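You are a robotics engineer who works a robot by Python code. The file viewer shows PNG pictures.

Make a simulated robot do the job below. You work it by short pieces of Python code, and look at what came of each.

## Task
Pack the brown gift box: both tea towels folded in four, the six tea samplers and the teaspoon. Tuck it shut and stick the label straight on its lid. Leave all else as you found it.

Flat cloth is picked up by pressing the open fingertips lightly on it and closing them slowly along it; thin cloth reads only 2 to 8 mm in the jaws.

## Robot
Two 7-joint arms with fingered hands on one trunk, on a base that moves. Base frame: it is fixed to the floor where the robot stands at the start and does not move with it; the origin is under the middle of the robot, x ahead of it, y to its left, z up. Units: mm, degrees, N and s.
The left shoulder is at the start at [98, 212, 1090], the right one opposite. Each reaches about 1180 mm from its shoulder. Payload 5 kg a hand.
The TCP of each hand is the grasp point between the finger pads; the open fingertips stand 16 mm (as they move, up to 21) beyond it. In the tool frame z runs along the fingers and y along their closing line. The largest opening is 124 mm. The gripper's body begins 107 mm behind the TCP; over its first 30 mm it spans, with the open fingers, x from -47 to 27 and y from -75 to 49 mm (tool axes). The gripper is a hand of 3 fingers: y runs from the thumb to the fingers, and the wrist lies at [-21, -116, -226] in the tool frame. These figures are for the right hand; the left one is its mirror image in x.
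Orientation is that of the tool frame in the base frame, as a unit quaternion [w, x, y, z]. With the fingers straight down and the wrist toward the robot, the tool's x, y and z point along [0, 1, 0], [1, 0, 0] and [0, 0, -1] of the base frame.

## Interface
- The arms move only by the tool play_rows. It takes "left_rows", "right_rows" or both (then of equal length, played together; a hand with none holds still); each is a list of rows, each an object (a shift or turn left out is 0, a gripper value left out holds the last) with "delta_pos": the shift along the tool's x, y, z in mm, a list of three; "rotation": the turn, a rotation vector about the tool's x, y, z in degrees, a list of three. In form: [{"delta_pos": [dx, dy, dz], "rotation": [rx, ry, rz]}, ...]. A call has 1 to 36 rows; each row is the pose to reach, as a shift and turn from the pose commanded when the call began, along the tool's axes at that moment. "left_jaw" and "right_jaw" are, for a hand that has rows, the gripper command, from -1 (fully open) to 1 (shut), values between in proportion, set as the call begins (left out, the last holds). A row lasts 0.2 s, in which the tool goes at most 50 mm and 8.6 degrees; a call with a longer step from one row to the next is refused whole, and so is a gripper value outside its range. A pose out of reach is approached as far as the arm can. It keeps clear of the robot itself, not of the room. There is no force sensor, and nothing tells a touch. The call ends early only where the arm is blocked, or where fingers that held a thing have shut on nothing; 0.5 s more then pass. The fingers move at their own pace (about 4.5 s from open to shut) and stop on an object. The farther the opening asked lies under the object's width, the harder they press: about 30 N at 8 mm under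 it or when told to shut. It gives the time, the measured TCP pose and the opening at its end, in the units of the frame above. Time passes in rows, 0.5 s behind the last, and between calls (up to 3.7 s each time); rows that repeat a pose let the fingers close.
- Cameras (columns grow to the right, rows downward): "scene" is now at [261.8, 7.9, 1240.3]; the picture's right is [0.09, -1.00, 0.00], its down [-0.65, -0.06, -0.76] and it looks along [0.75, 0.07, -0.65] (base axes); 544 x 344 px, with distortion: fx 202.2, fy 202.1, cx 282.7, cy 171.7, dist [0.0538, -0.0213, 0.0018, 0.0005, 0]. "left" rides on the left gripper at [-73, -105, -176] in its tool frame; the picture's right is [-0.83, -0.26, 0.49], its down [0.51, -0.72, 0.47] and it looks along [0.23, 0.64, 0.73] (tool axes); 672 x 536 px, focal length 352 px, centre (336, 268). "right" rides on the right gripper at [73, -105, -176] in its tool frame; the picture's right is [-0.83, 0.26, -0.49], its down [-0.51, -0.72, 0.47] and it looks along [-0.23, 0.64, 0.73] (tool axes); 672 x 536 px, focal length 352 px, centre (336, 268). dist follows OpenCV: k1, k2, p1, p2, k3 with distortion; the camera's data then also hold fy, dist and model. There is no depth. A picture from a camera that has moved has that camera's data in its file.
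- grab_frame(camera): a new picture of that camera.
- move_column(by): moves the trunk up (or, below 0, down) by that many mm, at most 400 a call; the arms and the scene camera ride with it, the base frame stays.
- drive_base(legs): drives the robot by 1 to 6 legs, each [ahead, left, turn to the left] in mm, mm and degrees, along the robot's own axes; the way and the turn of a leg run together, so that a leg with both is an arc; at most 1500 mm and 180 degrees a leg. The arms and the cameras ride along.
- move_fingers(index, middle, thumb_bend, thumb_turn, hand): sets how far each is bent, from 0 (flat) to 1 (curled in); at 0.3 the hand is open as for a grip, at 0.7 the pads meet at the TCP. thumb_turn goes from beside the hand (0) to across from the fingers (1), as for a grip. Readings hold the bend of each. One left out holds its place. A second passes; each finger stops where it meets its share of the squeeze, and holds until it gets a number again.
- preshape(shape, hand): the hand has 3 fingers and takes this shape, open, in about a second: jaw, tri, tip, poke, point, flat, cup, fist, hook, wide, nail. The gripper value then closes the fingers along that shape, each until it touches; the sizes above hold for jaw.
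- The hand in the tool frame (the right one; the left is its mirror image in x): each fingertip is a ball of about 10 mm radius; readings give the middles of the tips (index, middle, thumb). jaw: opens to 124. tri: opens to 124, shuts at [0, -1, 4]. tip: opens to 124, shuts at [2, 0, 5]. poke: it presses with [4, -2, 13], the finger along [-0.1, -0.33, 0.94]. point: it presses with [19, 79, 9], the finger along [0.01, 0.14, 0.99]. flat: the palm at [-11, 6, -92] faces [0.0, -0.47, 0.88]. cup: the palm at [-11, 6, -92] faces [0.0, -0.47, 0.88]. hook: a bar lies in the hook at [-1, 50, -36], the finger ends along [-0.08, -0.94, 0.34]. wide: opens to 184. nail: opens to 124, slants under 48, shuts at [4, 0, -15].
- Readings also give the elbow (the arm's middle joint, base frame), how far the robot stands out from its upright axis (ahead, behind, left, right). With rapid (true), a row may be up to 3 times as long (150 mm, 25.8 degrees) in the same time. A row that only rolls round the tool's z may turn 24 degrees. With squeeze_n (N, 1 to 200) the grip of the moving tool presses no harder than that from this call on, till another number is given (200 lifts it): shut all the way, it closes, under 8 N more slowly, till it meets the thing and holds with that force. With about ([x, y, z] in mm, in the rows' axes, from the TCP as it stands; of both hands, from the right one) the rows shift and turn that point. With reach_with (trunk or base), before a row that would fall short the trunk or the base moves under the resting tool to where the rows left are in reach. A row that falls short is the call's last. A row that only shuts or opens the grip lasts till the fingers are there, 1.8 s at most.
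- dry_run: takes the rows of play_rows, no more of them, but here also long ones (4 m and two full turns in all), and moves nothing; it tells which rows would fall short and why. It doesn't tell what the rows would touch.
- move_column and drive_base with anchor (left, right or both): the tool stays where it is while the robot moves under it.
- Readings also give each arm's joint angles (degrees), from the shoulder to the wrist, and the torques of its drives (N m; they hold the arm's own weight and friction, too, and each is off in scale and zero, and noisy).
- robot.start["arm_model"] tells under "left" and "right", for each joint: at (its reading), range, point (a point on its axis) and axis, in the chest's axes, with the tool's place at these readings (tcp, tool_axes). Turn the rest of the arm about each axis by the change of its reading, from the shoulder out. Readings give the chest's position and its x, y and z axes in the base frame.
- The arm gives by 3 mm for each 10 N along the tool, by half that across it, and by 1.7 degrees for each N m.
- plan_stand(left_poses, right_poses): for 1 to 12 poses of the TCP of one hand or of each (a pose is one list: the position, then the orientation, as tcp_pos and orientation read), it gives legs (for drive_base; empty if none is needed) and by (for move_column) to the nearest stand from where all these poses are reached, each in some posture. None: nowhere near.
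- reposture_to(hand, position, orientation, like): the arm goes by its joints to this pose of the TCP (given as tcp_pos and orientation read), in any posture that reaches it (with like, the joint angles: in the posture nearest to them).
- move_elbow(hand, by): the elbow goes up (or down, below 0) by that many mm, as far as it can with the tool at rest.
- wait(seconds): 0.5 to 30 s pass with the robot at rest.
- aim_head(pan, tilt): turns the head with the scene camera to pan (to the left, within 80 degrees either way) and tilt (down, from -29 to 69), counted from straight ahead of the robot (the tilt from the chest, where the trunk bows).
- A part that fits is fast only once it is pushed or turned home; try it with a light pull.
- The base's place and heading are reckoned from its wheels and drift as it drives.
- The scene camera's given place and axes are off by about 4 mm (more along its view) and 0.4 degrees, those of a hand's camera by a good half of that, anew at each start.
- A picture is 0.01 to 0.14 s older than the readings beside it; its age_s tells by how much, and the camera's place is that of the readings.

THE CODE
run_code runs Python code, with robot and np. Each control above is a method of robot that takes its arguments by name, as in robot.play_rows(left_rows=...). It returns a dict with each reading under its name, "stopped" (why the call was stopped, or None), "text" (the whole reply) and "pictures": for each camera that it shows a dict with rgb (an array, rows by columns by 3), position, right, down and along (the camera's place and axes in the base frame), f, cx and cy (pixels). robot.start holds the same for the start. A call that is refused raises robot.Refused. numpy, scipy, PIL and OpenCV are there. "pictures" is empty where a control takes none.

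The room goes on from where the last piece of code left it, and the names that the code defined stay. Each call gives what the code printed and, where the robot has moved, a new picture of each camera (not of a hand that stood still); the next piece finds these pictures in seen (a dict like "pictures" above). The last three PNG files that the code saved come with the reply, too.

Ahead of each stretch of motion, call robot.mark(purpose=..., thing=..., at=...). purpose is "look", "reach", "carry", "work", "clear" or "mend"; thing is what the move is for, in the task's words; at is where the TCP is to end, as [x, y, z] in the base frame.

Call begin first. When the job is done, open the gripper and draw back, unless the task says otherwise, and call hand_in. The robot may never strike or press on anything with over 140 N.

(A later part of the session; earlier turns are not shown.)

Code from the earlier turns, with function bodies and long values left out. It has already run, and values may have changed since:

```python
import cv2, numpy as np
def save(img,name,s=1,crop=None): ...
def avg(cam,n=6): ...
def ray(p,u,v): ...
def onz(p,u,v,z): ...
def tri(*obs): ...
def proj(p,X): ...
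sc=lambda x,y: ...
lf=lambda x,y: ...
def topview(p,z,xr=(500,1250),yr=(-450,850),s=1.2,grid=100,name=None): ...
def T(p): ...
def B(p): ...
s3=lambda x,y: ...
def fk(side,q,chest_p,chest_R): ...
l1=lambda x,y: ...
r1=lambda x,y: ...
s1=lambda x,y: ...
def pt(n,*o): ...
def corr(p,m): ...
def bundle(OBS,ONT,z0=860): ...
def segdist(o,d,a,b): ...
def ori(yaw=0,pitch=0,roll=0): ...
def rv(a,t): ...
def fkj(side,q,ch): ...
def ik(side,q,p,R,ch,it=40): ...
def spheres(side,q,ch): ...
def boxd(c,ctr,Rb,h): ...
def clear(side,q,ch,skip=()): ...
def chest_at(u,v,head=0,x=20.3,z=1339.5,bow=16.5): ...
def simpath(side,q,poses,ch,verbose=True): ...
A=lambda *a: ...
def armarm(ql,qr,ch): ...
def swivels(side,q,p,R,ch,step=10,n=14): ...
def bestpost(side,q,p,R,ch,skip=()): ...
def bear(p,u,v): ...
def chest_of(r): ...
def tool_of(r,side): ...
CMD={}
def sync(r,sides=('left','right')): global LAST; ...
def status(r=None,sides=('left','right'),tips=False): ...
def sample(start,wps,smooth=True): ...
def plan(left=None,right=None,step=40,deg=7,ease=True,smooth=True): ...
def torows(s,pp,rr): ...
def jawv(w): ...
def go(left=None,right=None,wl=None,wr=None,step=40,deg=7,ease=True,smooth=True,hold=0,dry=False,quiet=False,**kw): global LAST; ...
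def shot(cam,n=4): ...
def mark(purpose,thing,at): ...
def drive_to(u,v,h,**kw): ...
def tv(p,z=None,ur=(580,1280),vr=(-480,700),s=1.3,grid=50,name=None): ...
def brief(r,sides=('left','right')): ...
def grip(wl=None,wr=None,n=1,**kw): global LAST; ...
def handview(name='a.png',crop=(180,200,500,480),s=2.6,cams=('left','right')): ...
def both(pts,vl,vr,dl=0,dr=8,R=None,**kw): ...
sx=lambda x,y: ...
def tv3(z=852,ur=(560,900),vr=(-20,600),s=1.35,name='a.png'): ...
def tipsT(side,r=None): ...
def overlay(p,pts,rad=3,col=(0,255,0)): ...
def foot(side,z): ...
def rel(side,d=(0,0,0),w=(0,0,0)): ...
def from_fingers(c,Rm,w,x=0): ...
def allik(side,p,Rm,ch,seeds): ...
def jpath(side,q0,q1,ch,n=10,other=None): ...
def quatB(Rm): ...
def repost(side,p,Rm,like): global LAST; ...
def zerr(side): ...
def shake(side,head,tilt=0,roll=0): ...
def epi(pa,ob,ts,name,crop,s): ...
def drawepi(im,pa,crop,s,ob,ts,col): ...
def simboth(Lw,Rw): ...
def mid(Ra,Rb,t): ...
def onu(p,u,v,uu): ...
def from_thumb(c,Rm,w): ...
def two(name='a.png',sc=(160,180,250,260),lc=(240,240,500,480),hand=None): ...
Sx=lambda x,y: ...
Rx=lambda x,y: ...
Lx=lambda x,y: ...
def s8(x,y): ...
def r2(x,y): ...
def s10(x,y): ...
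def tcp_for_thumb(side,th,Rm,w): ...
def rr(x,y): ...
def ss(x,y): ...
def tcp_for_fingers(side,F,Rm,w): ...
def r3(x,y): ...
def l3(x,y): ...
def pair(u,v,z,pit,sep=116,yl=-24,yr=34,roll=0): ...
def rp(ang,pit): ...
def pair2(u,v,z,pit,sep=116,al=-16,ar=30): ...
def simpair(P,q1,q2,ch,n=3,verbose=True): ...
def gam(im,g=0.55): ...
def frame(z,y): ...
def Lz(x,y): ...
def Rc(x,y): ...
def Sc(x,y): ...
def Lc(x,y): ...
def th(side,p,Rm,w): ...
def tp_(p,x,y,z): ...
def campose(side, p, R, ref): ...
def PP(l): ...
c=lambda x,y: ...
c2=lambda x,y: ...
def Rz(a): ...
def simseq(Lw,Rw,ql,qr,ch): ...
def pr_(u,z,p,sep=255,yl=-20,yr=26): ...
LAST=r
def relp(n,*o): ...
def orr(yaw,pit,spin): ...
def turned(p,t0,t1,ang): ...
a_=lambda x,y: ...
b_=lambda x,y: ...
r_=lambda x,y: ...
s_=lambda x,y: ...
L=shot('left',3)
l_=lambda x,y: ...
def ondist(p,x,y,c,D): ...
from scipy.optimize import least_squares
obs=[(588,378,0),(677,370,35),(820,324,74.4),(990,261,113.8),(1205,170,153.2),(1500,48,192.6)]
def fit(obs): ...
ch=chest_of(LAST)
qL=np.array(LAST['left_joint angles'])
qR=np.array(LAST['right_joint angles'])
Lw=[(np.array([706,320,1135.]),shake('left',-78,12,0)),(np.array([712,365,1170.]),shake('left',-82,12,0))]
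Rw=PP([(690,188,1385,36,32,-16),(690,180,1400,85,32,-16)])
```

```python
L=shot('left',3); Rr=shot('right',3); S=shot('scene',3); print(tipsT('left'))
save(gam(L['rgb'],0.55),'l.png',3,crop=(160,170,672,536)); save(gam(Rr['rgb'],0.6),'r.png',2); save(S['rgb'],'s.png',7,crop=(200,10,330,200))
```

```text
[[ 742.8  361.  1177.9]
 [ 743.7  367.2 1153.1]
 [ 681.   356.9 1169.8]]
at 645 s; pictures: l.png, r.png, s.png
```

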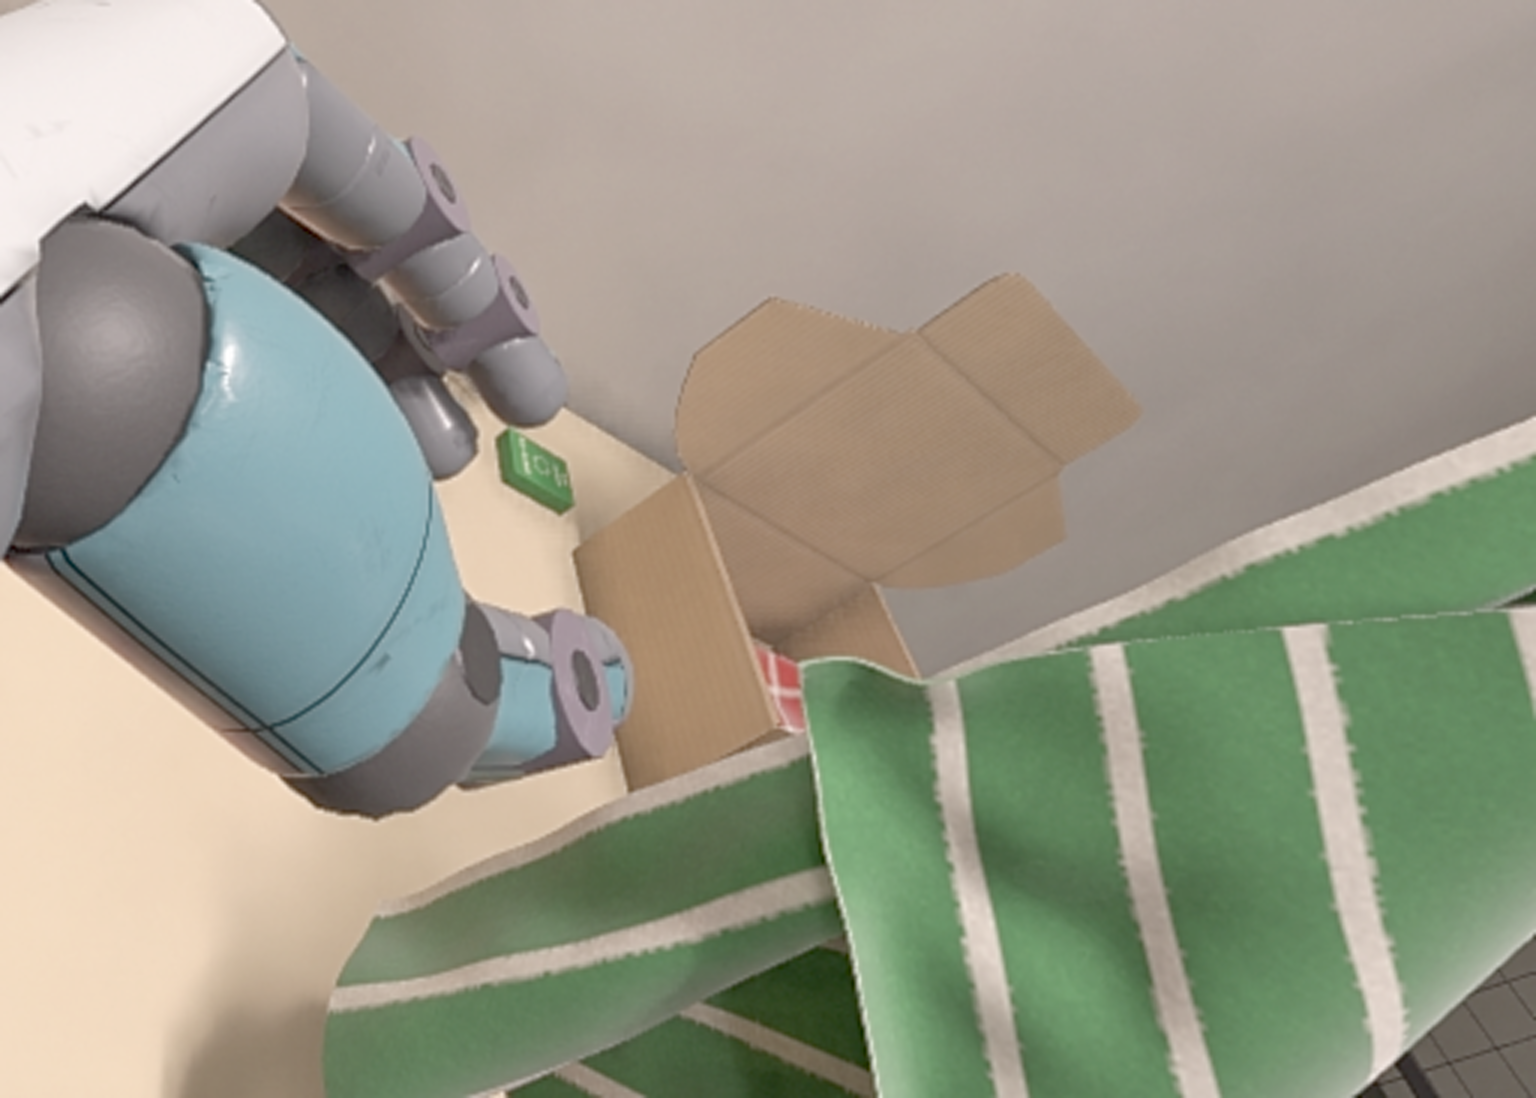

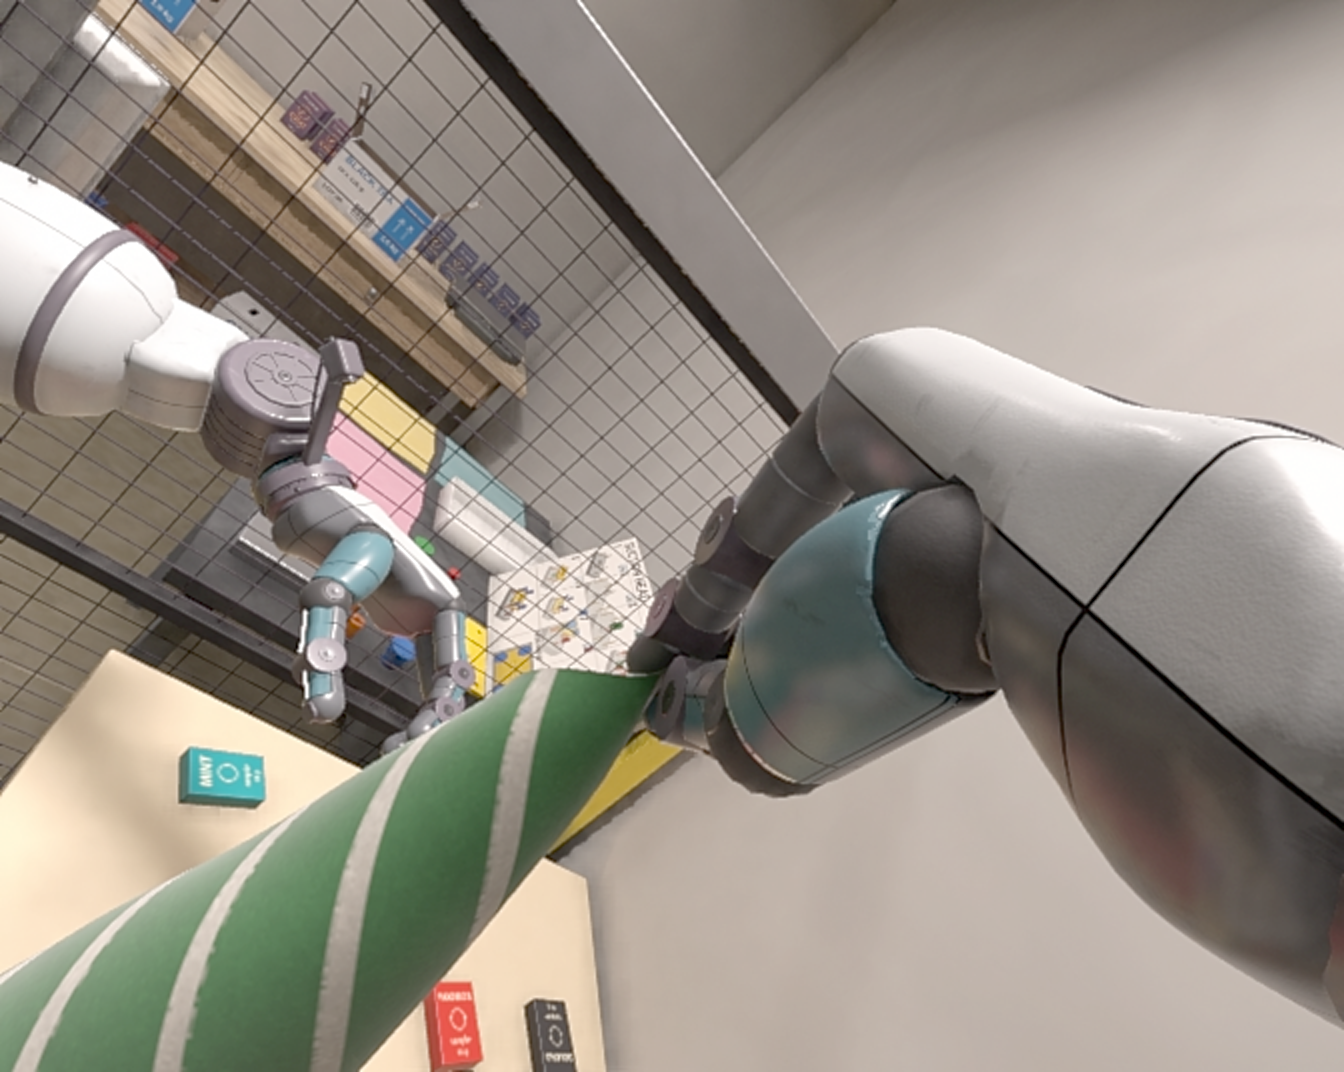

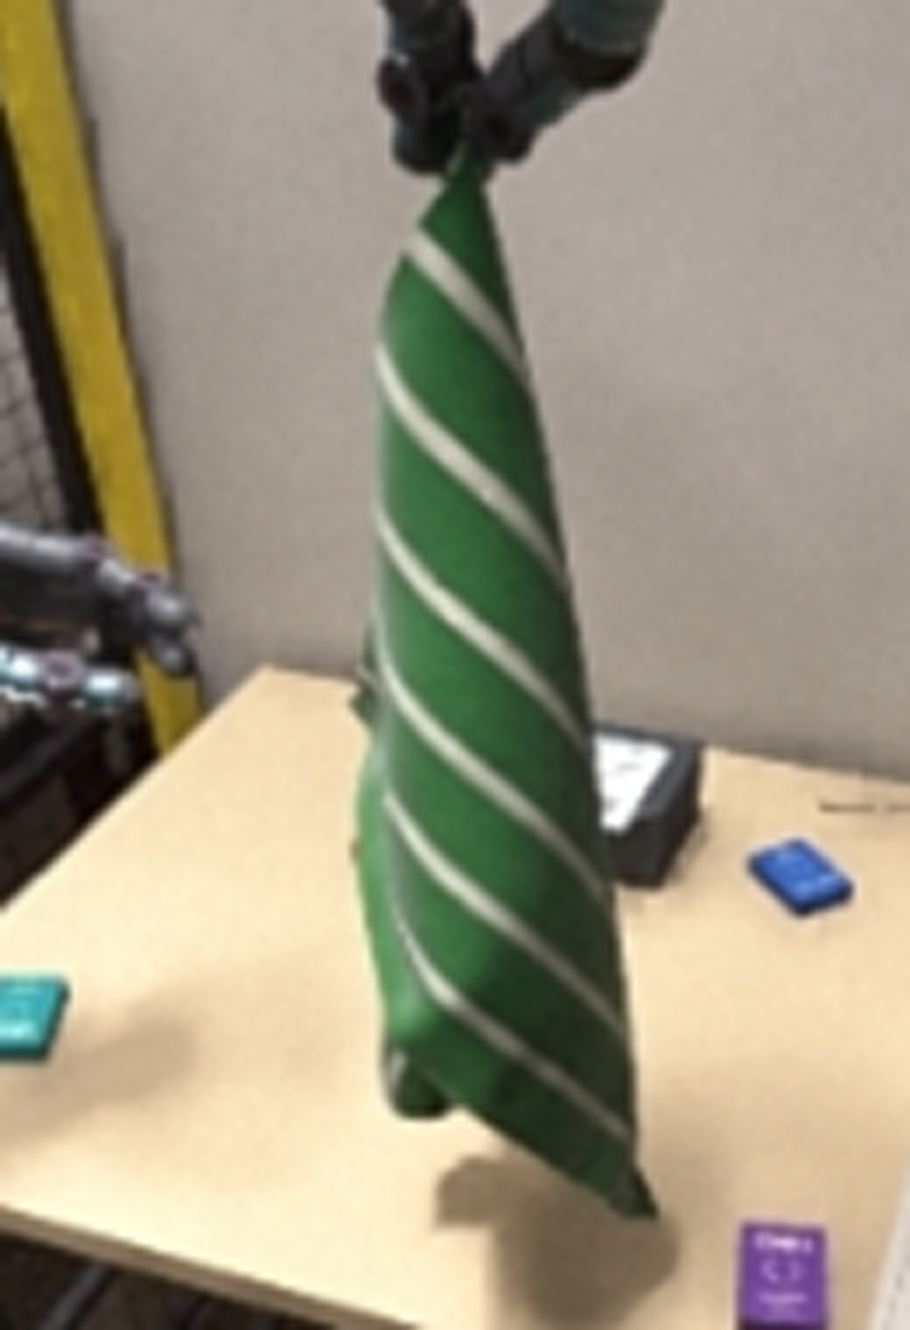

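```python
s_=lambda x,y:(200+x/7,10+y/7)
pt('B',(L,*l_(803,662)),(S,*s_(351,703)))
pt('s7',(L,*l_(945,682)),(S,*s_(366,678)))
obs=[(803,662,0),(945,682,35),(1107,645,74.4),(1305,625,113.8),(1535,608,153.2)]
fit(obs[1:]); fit(obs)
for x,y in [(822,800),(850,930),(878,1090)]:
    print([tp_(L,*l_(x,y),z) for z in (1135,1120,1105)])
```

```text
B [ 713.8  256.3 1168.5] [1.2, 1.2]
s7 [ 699.3  238.6 1193.1] [0.4, 0.4]
[ 715.  236. 1159.] [-0.3 -0.1  0.9] [-0.5 -2.8  0.9  2.9 -0.3  1.7 -0.1 -1.9] [array([ 705.,  231., 1192.]), array([ 681.,  221., 1266.]), array([ 657.,  210., 1341.]), array([ 634.,  200., 1414.])]
[ 716.  242. 1161.] [-0.3 -0.2  0.9] [ 1.   4.4 -1.9 -6.4  0.8  0.7  0.2  1.3 -0.1 -0. ] [array([ 706.,  235., 1193.]), array([ 681.,  219., 1267.]), array([ 657.,  203., 1340.]), array([ 634.,  187., 1412.])]
[array([ 700.,  206., 1135.]), array([ 712.,  174., 1120.]), array([ 723.,  143., 1105.])]
[array([ 665.,  217., 1135.]), array([ 673.,  187., 1120.]), array([ 681.,  156., 1105.])]
[array([ 631.,  231., 1135.]), array([ 635.,  202., 1120.]), array([ 639.,  173., 1105.])]
at 645 s; pictures: none, as the robot has not moved
```

```python
ch=chest_of(LAST); qL=np.array(LAST['left_joint angles']); qR=np.array(LAST['right_joint angles'])
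Ls=shake('left',-106,20,0); g=np.array([699,239,1173.])
Lw=[(g-Ls[:,2]*55,shake('left',-100,18,0)),(g,Ls)]
simseq(Lw,[CMD['right']]*2,qL,qR,ch)
go(left=Lw,step=16,deg=4)
L=shot('left',2); print(tipsT('left'))
save(gam(L['rgb'],0.55),'l.png',4,crop=(250,200,560,480))
```

```text
[ 713.  289. 1192.] e 0 [ 60  49 -27  84 122 -66  17] ('fence', (113, 'fore')) | [ 690.  180. 1400.] e 0 [ 139   33 -107  104  103  -15    0] ('sign', (351, 'thumb')) (281, 'cam', 'knuckle')
[ 699.  239. 1173.] e 0 [ 60  47 -29  86 121 -67  15] ('fence', (128, 'elbow')) | [ 690.  180. 1400.] e 0 [ 139   33 -107  104  103  -15    0] ('sign', (351, 'thumb')) (249, 'cam', 'knuckle')
t 647.9 stopped None base [33.2, -71.4, 20.5] chest [  38.   -76.1 1341. ]
left tcp [ 699.7  238.3 1172.7] err [ 0.7 -0.7 -0.3] [-0.  -0.1 -0.1] w 40.6 elb [ 223.   509.9 1111.9] q [ 60.  47. -29.  86. 121. -68.  15.] {'fence': (130, 'elbow'), 'sign': (336, 'knuckle'), 'disp': (352, 'knuckle')}
[[ 726.   222.1 1179.7]
 [ 730.2  230.6 1156. ]
 [ 668.1  244.4 1172.3]]
at 648 s; pictures: scene, left, l.png
```

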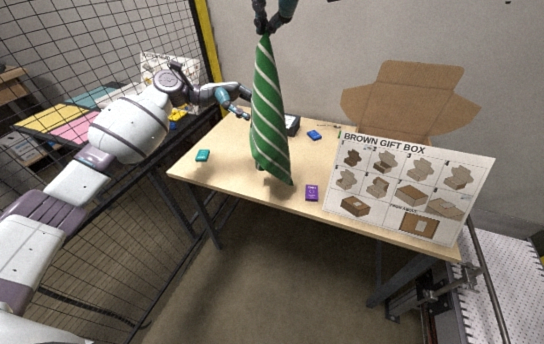

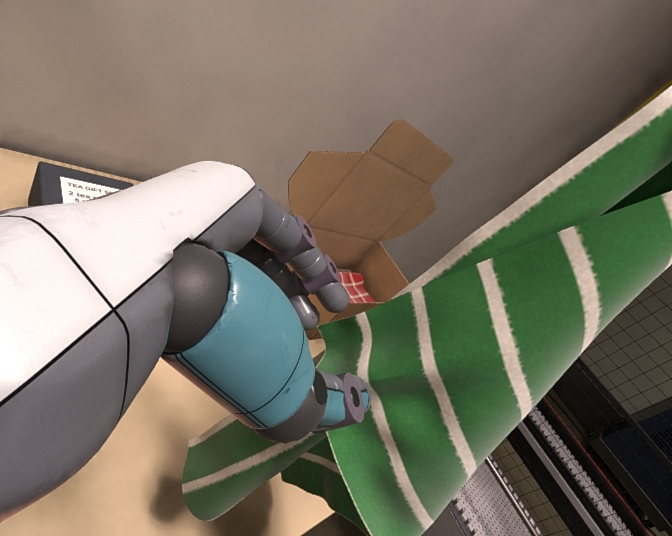

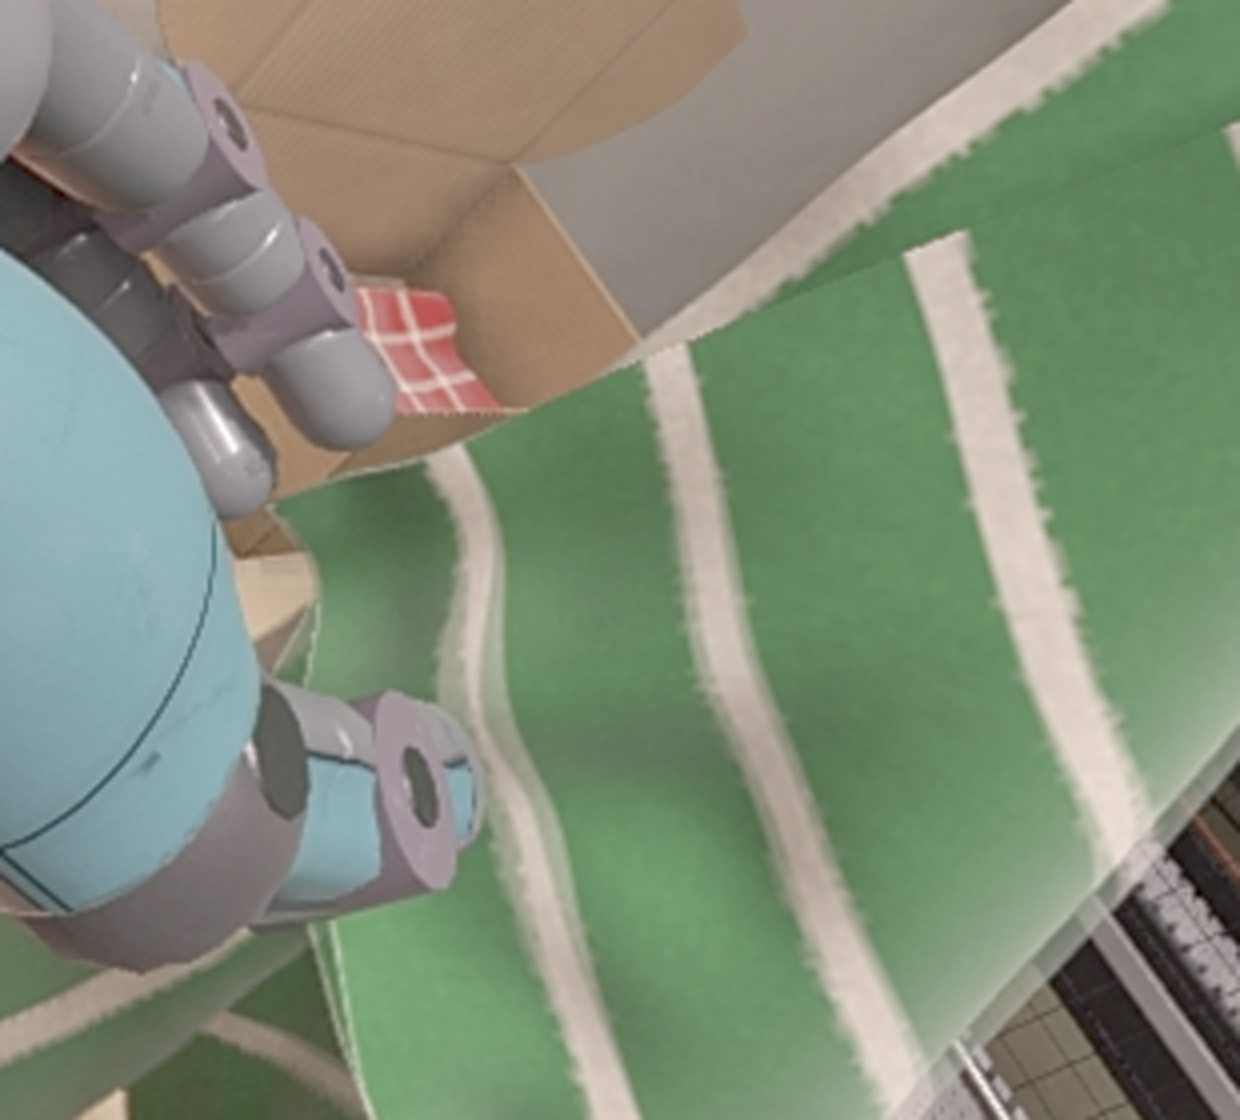

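```python
L=shot('left',3)
p_,R_=tool_of(LAST,'left')
Lp=campose('left',np.array([712.3,364.1,1169.8]),shake('left',-82,12,0),L)
m_=lambda x,y:(250+x/4,200+y/4)
for n,a,b in [('B',(803,662),(270,508)),('s7',(945,682),(445,450)),('s6',(1107,645),(666,348))]:
    X=pt(n,(Lp,*l_(*a)),(L,*m_(*b))); print('  tool',np.round(R_.T@(X-p_)))
save(gam(L['rgb'],0.55),'l.png',4,crop=(250,200,560,480))
```

```text
B [ 724.7  225.5 1155.6] [3.4, 3.4]
  tool [14. 28. 11.]
s7 [ 710.8  215.  1186.5] [1.3, 1.3]
  tool [-20.  17.  13.]
s6 [ 699.3  217.4 1228.4] [1.1, 1.1]
  tool [-59.   6.  -0.]
at 650 s; pictures: l.png
```

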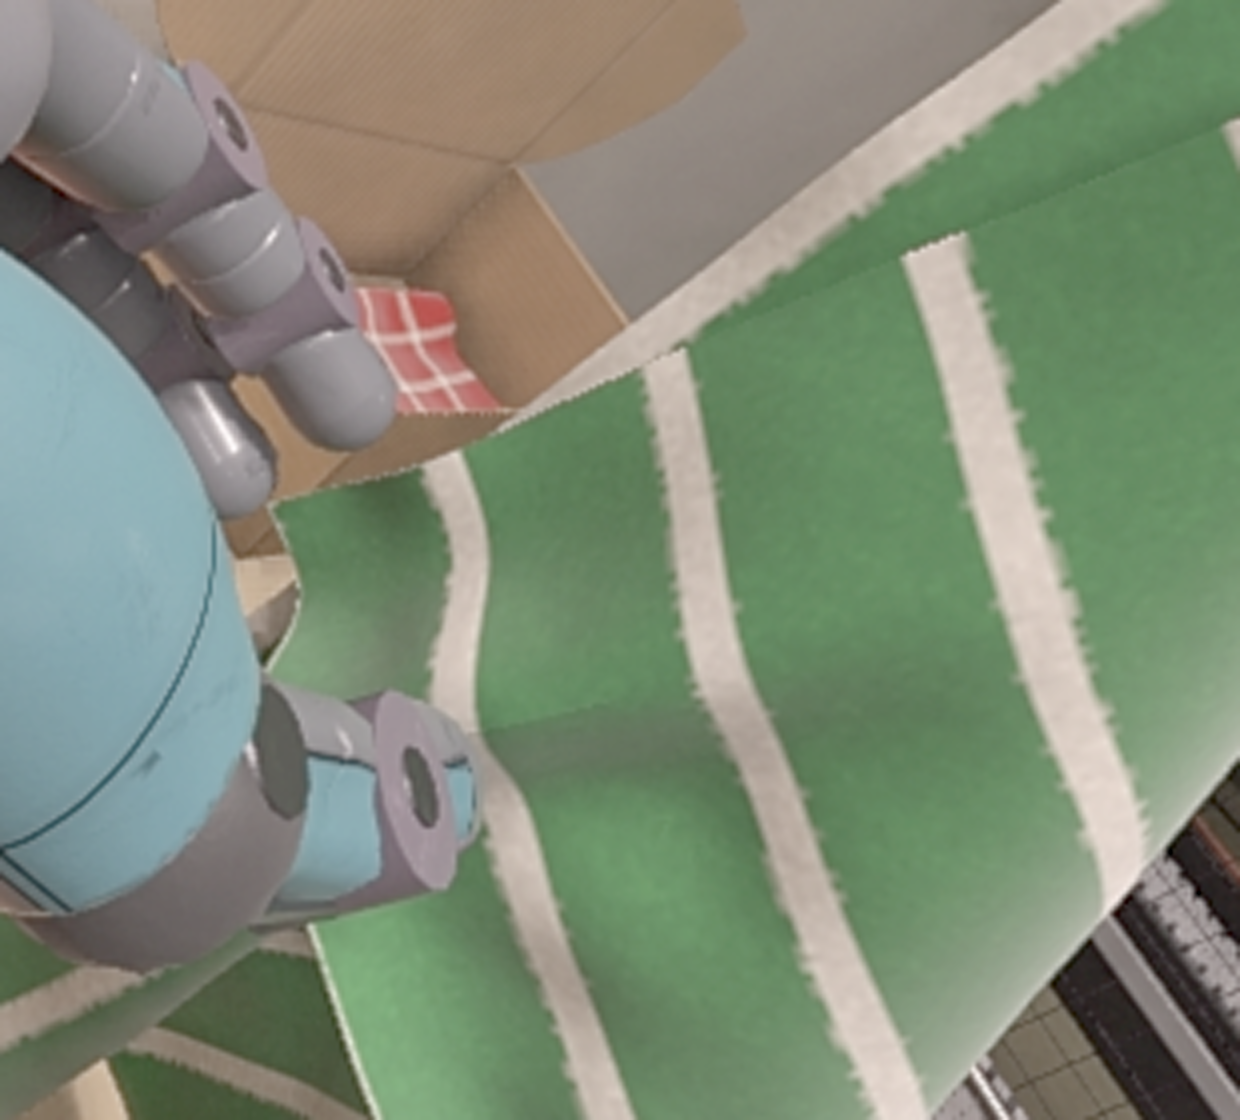

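```python
S=shot('scene',6); save(S['rgb'],'s.png',16,crop=(215,80,275,140))
l_=m_
obs=[(272,505,0),(443,457,35),(664,356,74.4),(936,245,113.8)]
fit(obs); fit(obs[1:])
o,d=ray(L,*m_(272,505)); o=T(o); d=T(d); d/=np.linalg.norm(d)
for D in (200,215,230,245,260):
    X=o+d*D; print(D,np.round(X),np.round(R_.T@(X-p_)),np.round((proj(S,B(X[None]))[0]-[215,80])*16))
```

```text
[ 721.  224. 1156.] [-0.3 -0.1  1. ] [ 0.6  1.9 -0.7 -2.7 -0.2  0.2  0.3  0.5] [array([ 710.,  222., 1190.]), array([ 688.,  216., 1265.]), array([ 665.,  210., 1341.]), array([ 643.,  205., 1414.])]
[ 718.  225. 1155.] [-0.3 -0.1  1. ] [-0.2 -0.5  0.4  0.8 -0.2 -0.4] [array([ 709.,  221., 1189.]), array([ 689.,  213., 1265.]), array([ 669.,  204., 1341.]), array([ 649.,  196., 1415.])]
200 [ 708.  254. 1181.] [ -2.   3. -20.] [550. 450.]
215 [ 713.  243. 1172.] [ 3. 11. -8.] [615. 489.]
230 [ 718.  232. 1163.] [ 9. 19.  4.] [679. 526.]
245 [ 723.  222. 1155.] [14. 27. 15.] [741. 563.]
260 [ 728.  211. 1146.] [19. 35. 27.] [802. 599.]
at 650 s; pictures: s.png
```

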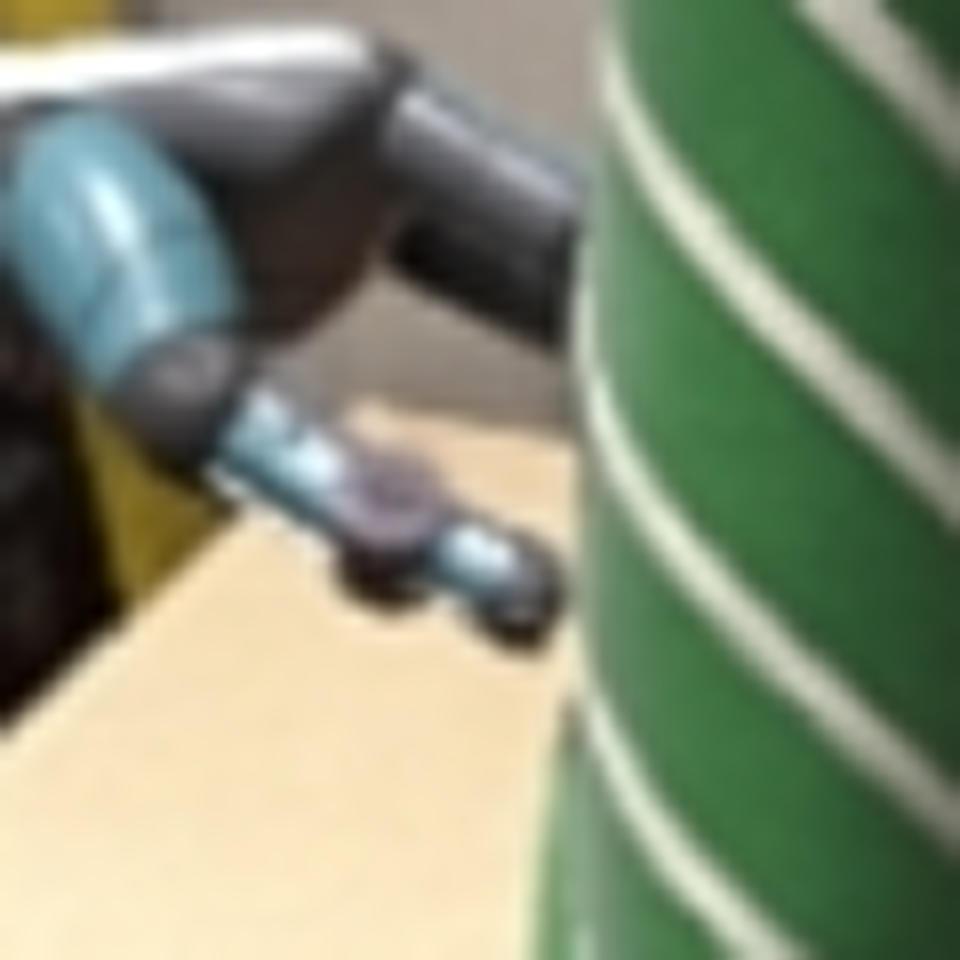

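```python
ch=chest_of(LAST); qL=np.array(LAST['left_joint angles']); qR=np.array(LAST['right_joint angles'])
Lw=[(np.array([716,240,1174.]),shake('left',-122,20,0)),(np.array([704,220,1168.]),shake('left',-130,20,0))]
simseq(Lw,[CMD['right']]*2,qL,qR,ch)
Lprev=L
go(left=Lw,step=10,deg=4)
L=shot('left',2); print(tipsT('left'))
save(gam(L['rgb'],0.55),'l.png',4,crop=(250,200,560,480))
```

```text
[ 716.  240. 1174.] e 0 [ 70  39 -33  69 124 -87   5] ('fence', (160, 'fore')) | [ 690.  180. 1400.] e 0 [ 138   33 -107  104  103  -15    0] ('sign', (351, 'thumb')) (258, 'cam', 'knuckle')
[ 704.  220. 1168.] e 0 [ 72  36 -35  66 125 -93   2] ('fence', (182, 'fore')) | [ 690.  180. 1400.] e 0 [ 138   33 -107  104  103  -15    0] ('sign', (351, 'thumb')) (246, 'cam', 'knuckle')
t 652.1 stopped None base [33.2, -71.4, 20.5] chest [  37.9  -76.  1340.9]
left tcp [ 704.3  220.1 1167.5] err [ 0.3  0.1 -0.5] [-0.1  0.   0.1] w 40.6 elb [ 322.8  451.6 1134.1] q [ 72.  36. -36.  66. 125. -93.   2.] {'fence': (181, 'fore'), 'sign': (292, 'knuckle'), 'disp': (326, 'knuckle')}
[[ 721.9  194.6 1174.5]
 [ 729.2  200.7 1150.8]
 [ 678.   238.4 1167.1]]
at 653 s; pictures: scene, left, l.png
```

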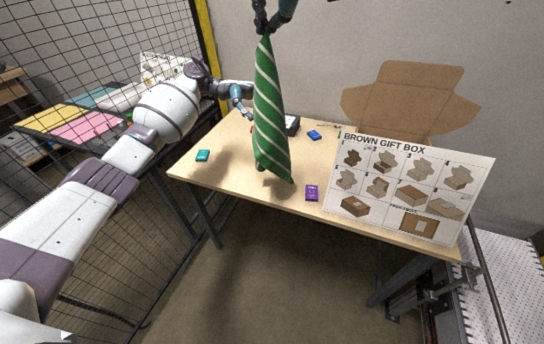

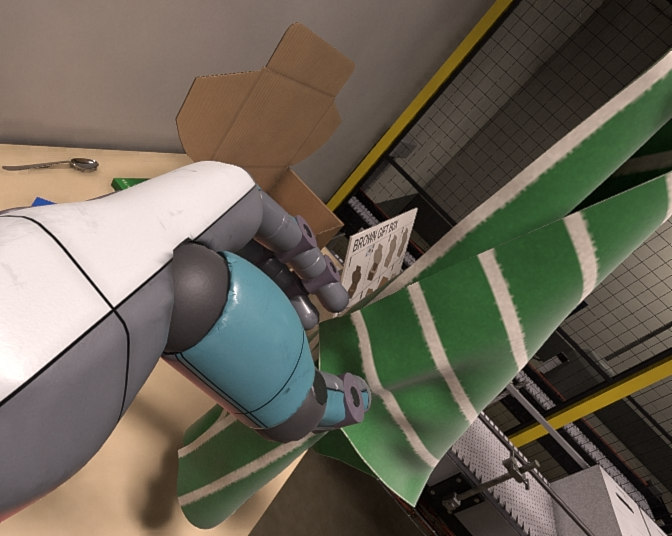

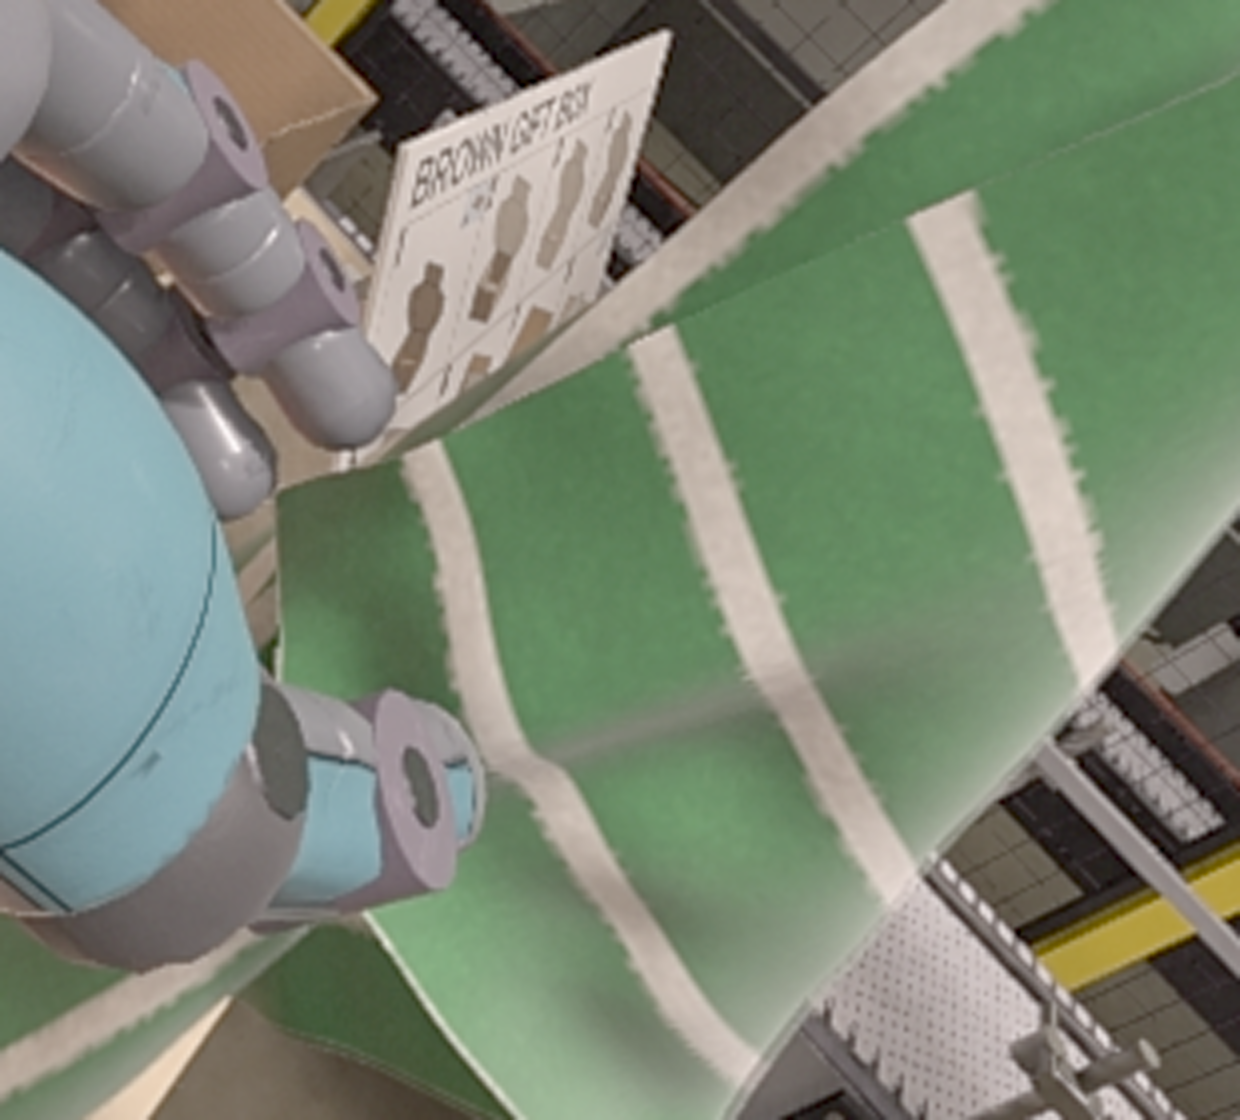

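```python
p_,R_=CMD['left']
go(left=[(p_+R_@np.array([0,10,-6.]),R_)],wl=62,step=2.5,ease=False)
L=shot('left',2); print(tipsT('left'))
save(gam(L['rgb'],0.55),'l.png',4,crop=(250,200,560,480))
```

```text
t 657.1 stopped None base [33.2, -71.4, 20.5] chest [  38.1  -76.1 1340.9]
left tcp [ 715.7  217.3 1169.7] err [ 0.4 -0.6 -0.4] [-0.   0.1  0.2] w 59.7 elb [ 333.4  444.5 1138.9] q [ 73.  35. -36.  64. 125. -94.   2.] {'fence': (186, 'fore'), 'sign': (289, 'knuckle'), 'disp': (321, 'knuckle')}
[[ 741.1  185.8 1176.7]
 [ 747.5  191.7 1153. ]
 [ 681.4  240.7 1167.9]]
at 658 s; pictures: scene, left, l.png
```

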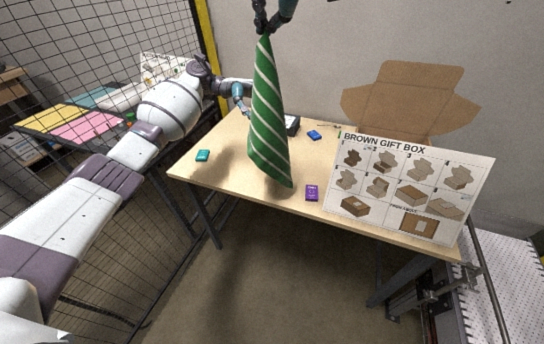

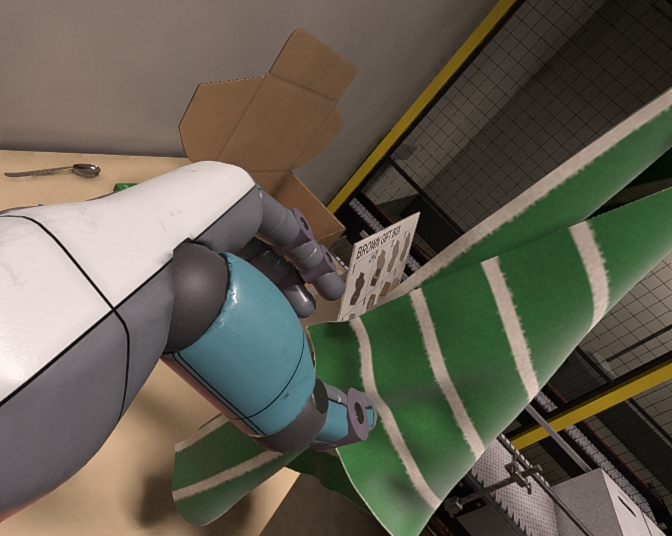

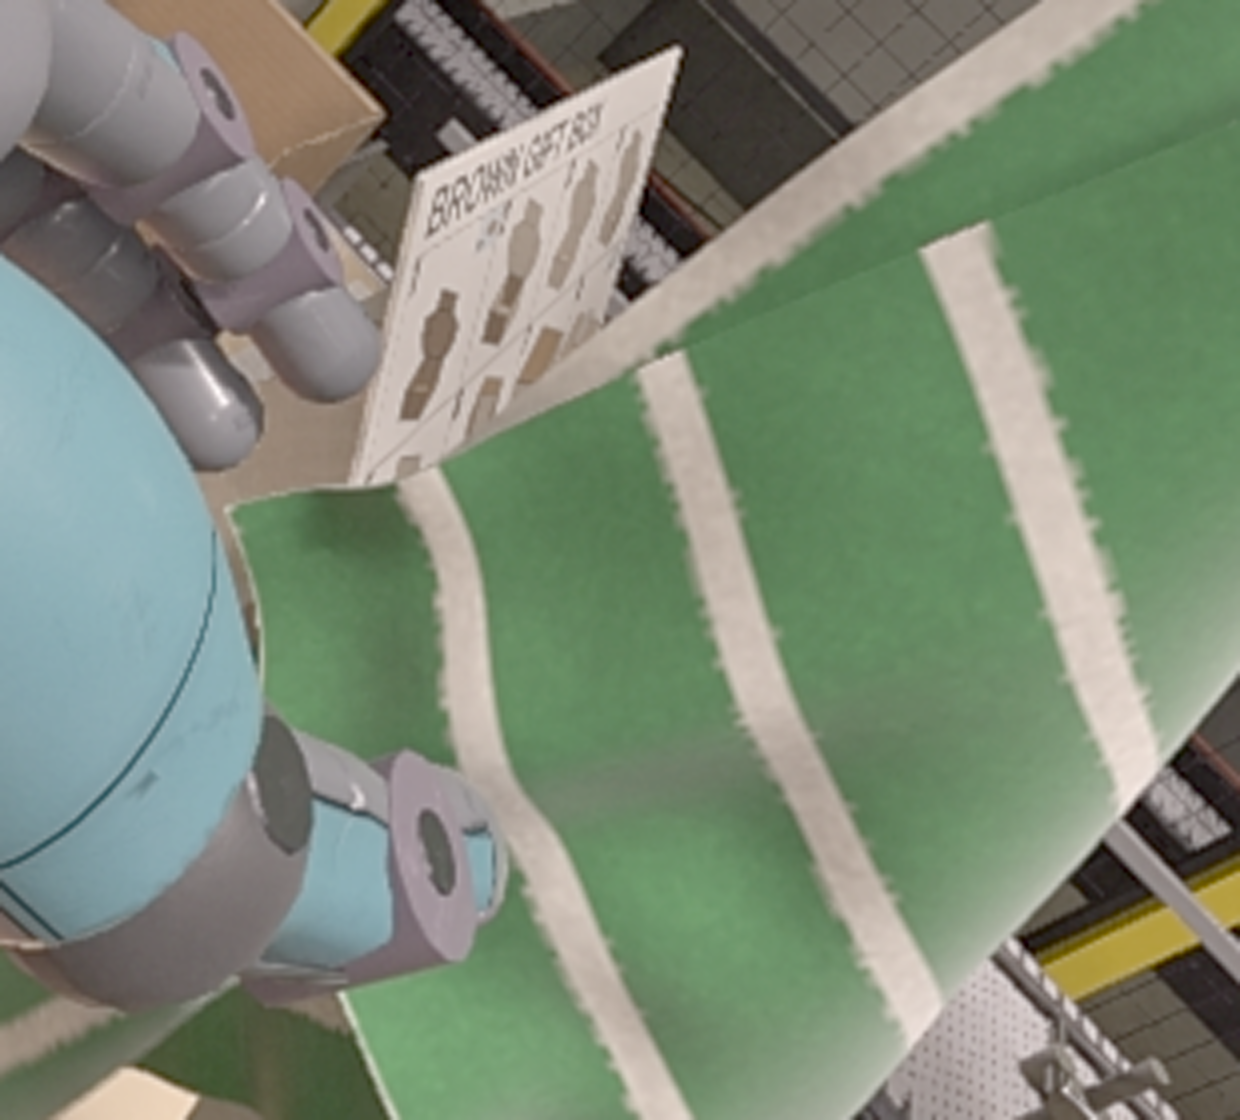

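```python
L=shot('left',3); save(gam(L['rgb'],0.55),'l.png',4,crop=(250,200,560,480))
p_,R_=tool_of(LAST,'left')
def fit(obs):
    def res(x):
        d=np.array([np.sin(x[3]),np.sin(x[4]),0]); d[2]=np.sqrt(1-d@d)
        Pw=np.array([x[:3]+d*s for _,_,s in obs]); return (proj(L,B(Pw))-np.array([l_(a,b) for a,b,_ in obs])).ravel()
    o=least_squares(res,[720,210,1170,0,0]); d=np.array([np.sin(o.x[3]),np.sin(o.x[4]),0]); d[2]=np.sqrt(1-d@d)
    print(np.round(o.x[:3]),np.round(d,2),np.round(o.fun,1),[np.round(R_.T@(o.x[:3]+d*s-p_)) for s in (0,35,74)])
obs=[(228,510,0),(418,477,35),(661,360,74.4),(954,237,113.8)]
fit(obs); fit(obs[1:])
for x,y in [(228,510),(418,477)]:
  o,d=ray(L,*m_(x,y)); o=T(o); d=T(d); d/=np.linalg.norm(d)
  print([np.round(R_.T@(o+d*D-p_)) for D in (200,215,230,245)])
```

```text
[ 732.  212. 1158.] [-0.3  0.   0.9] [ 1.1  4.1 -1.  -5.4 -0.9 -0.   0.8  1.4] [array([13., 15., -2.]), array([-20.,   7.,  -7.]), array([-58.,  -2., -13.])]
[ 729.  217. 1157.] [-0.3 -0.1  1. ] [-0.3 -0.6  0.5  1.1 -0.2 -0.5] [array([15., 10., -3.]), array([-19.,   5.,  -6.]), array([-58.,  -1., -10.])]
[array([  3.,   4., -23.]), array([  9.,  12., -11.]), array([15., 20.,  0.]), array([20., 28., 11.])]
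[array([-21.,   1., -11.]), array([-17.,   9.,   1.]), array([-13.,  17.,  14.]), array([-9., 25., 26.])]
at 659 s; pictures: l.png
```

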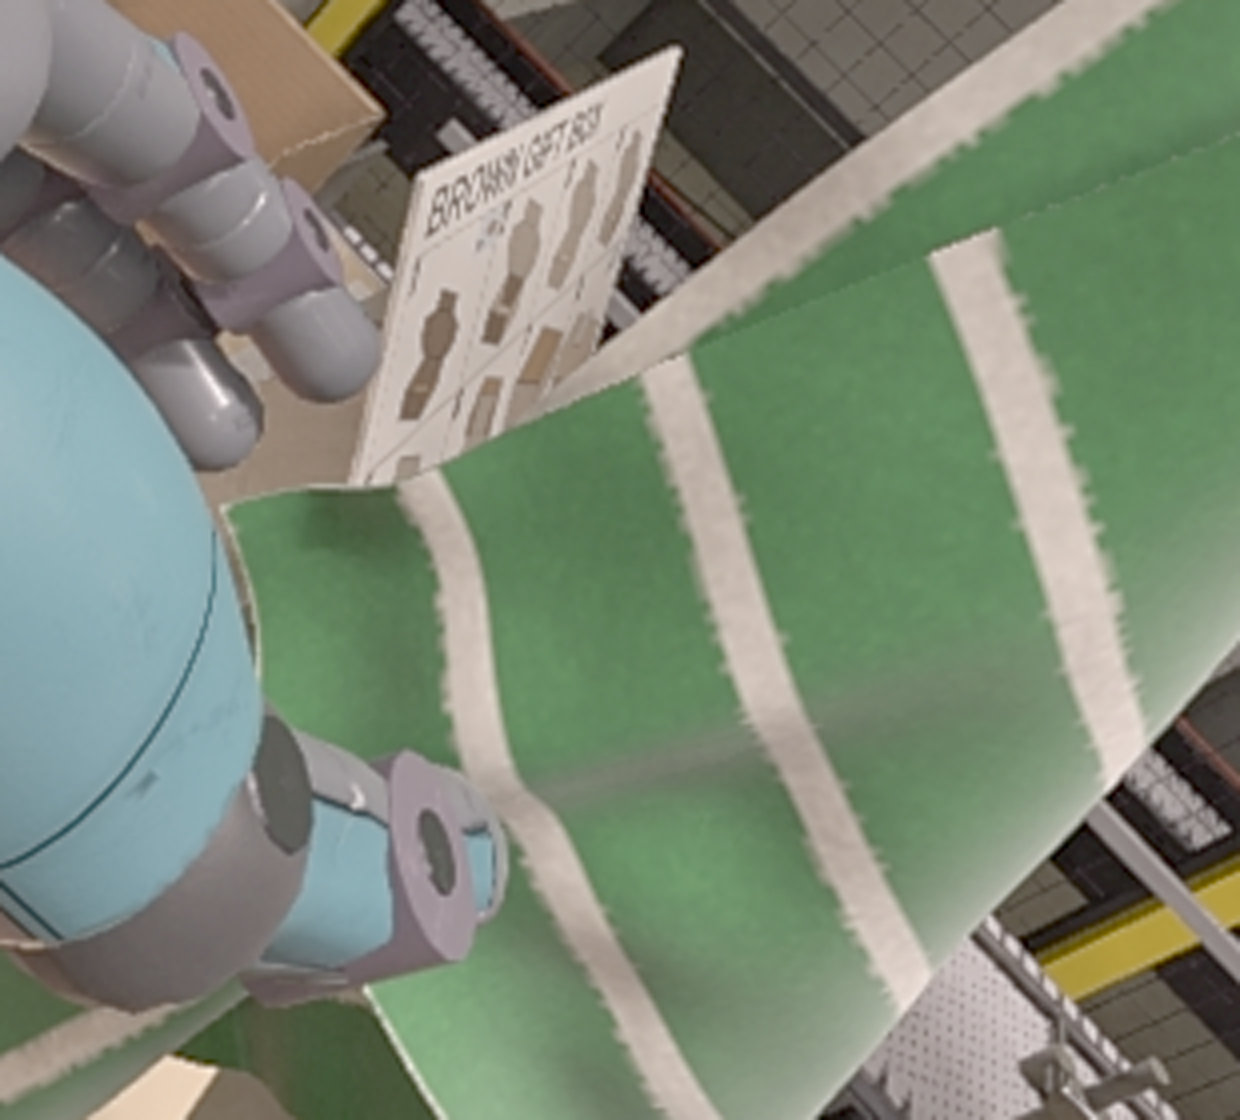

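```python
p_,R_=CMD['left']
go(left=[(p_+R_@np.array([-4,4,5.]),R_),(p_+R_@np.array([-7,3,15.]),R_)],wl=0,step=2.0,ease=False,hold=3)
print(tipsT('left'))
go(left=[(np.array([712,250,1172.]),shake('left',-100,20,0))],step=12,deg=5)
L=shot('left',2); Rr=shot('right',2); print(tipsT('left'))
save(gam(L['rgb'],0.55),'l.png',4,crop=(250,200,560,480))
```

```text
t 661.8 stopped None base [33.2, -71.4, 20.5] chest [  38.1  -76.1 1340.9]
left tcp [ 706.4  203.1 1171.9] err [-0.6 -0.3  0.4] [-0.   0.1  0.2] w 0.0 elb [ 325.8  446.9 1131. ] q [ 72.  35. -35.  68. 125. -92.   4.] {'fence': (193, 'fore'), 'sign': (276, 'knuckle'), 'disp': (328, 'knuckle')}
[[ 705.2  191.5 1181.3]
 [ 709.9  201.4 1153.3]
 [ 696.4  205.5 1171.1]]
t 663.9 stopped None base [33.2, -71.4, 20.5] chest [  38.1  -76.  1340.6]
left tcp [ 711.3  249.8 1174.9] err [-0.7 -0.2  2.9] [ 0.1 -0.1  0.1] w 0.0 elb [ 208.8  519.6 1116.2] q [ 59.  49. -29.  88. 119. -62.  18.] {'fence': (120, 'elbow'), 'disp': (351, 'knuckle'), 'sign': (352, 'knuckle')}
[[ 718.3  239.4 1181.8]
 [ 713.5  250.6 1156.5]
 [ 703.4  248.1 1173.8]]
at 665 s; pictures: scene, left, l.png
```

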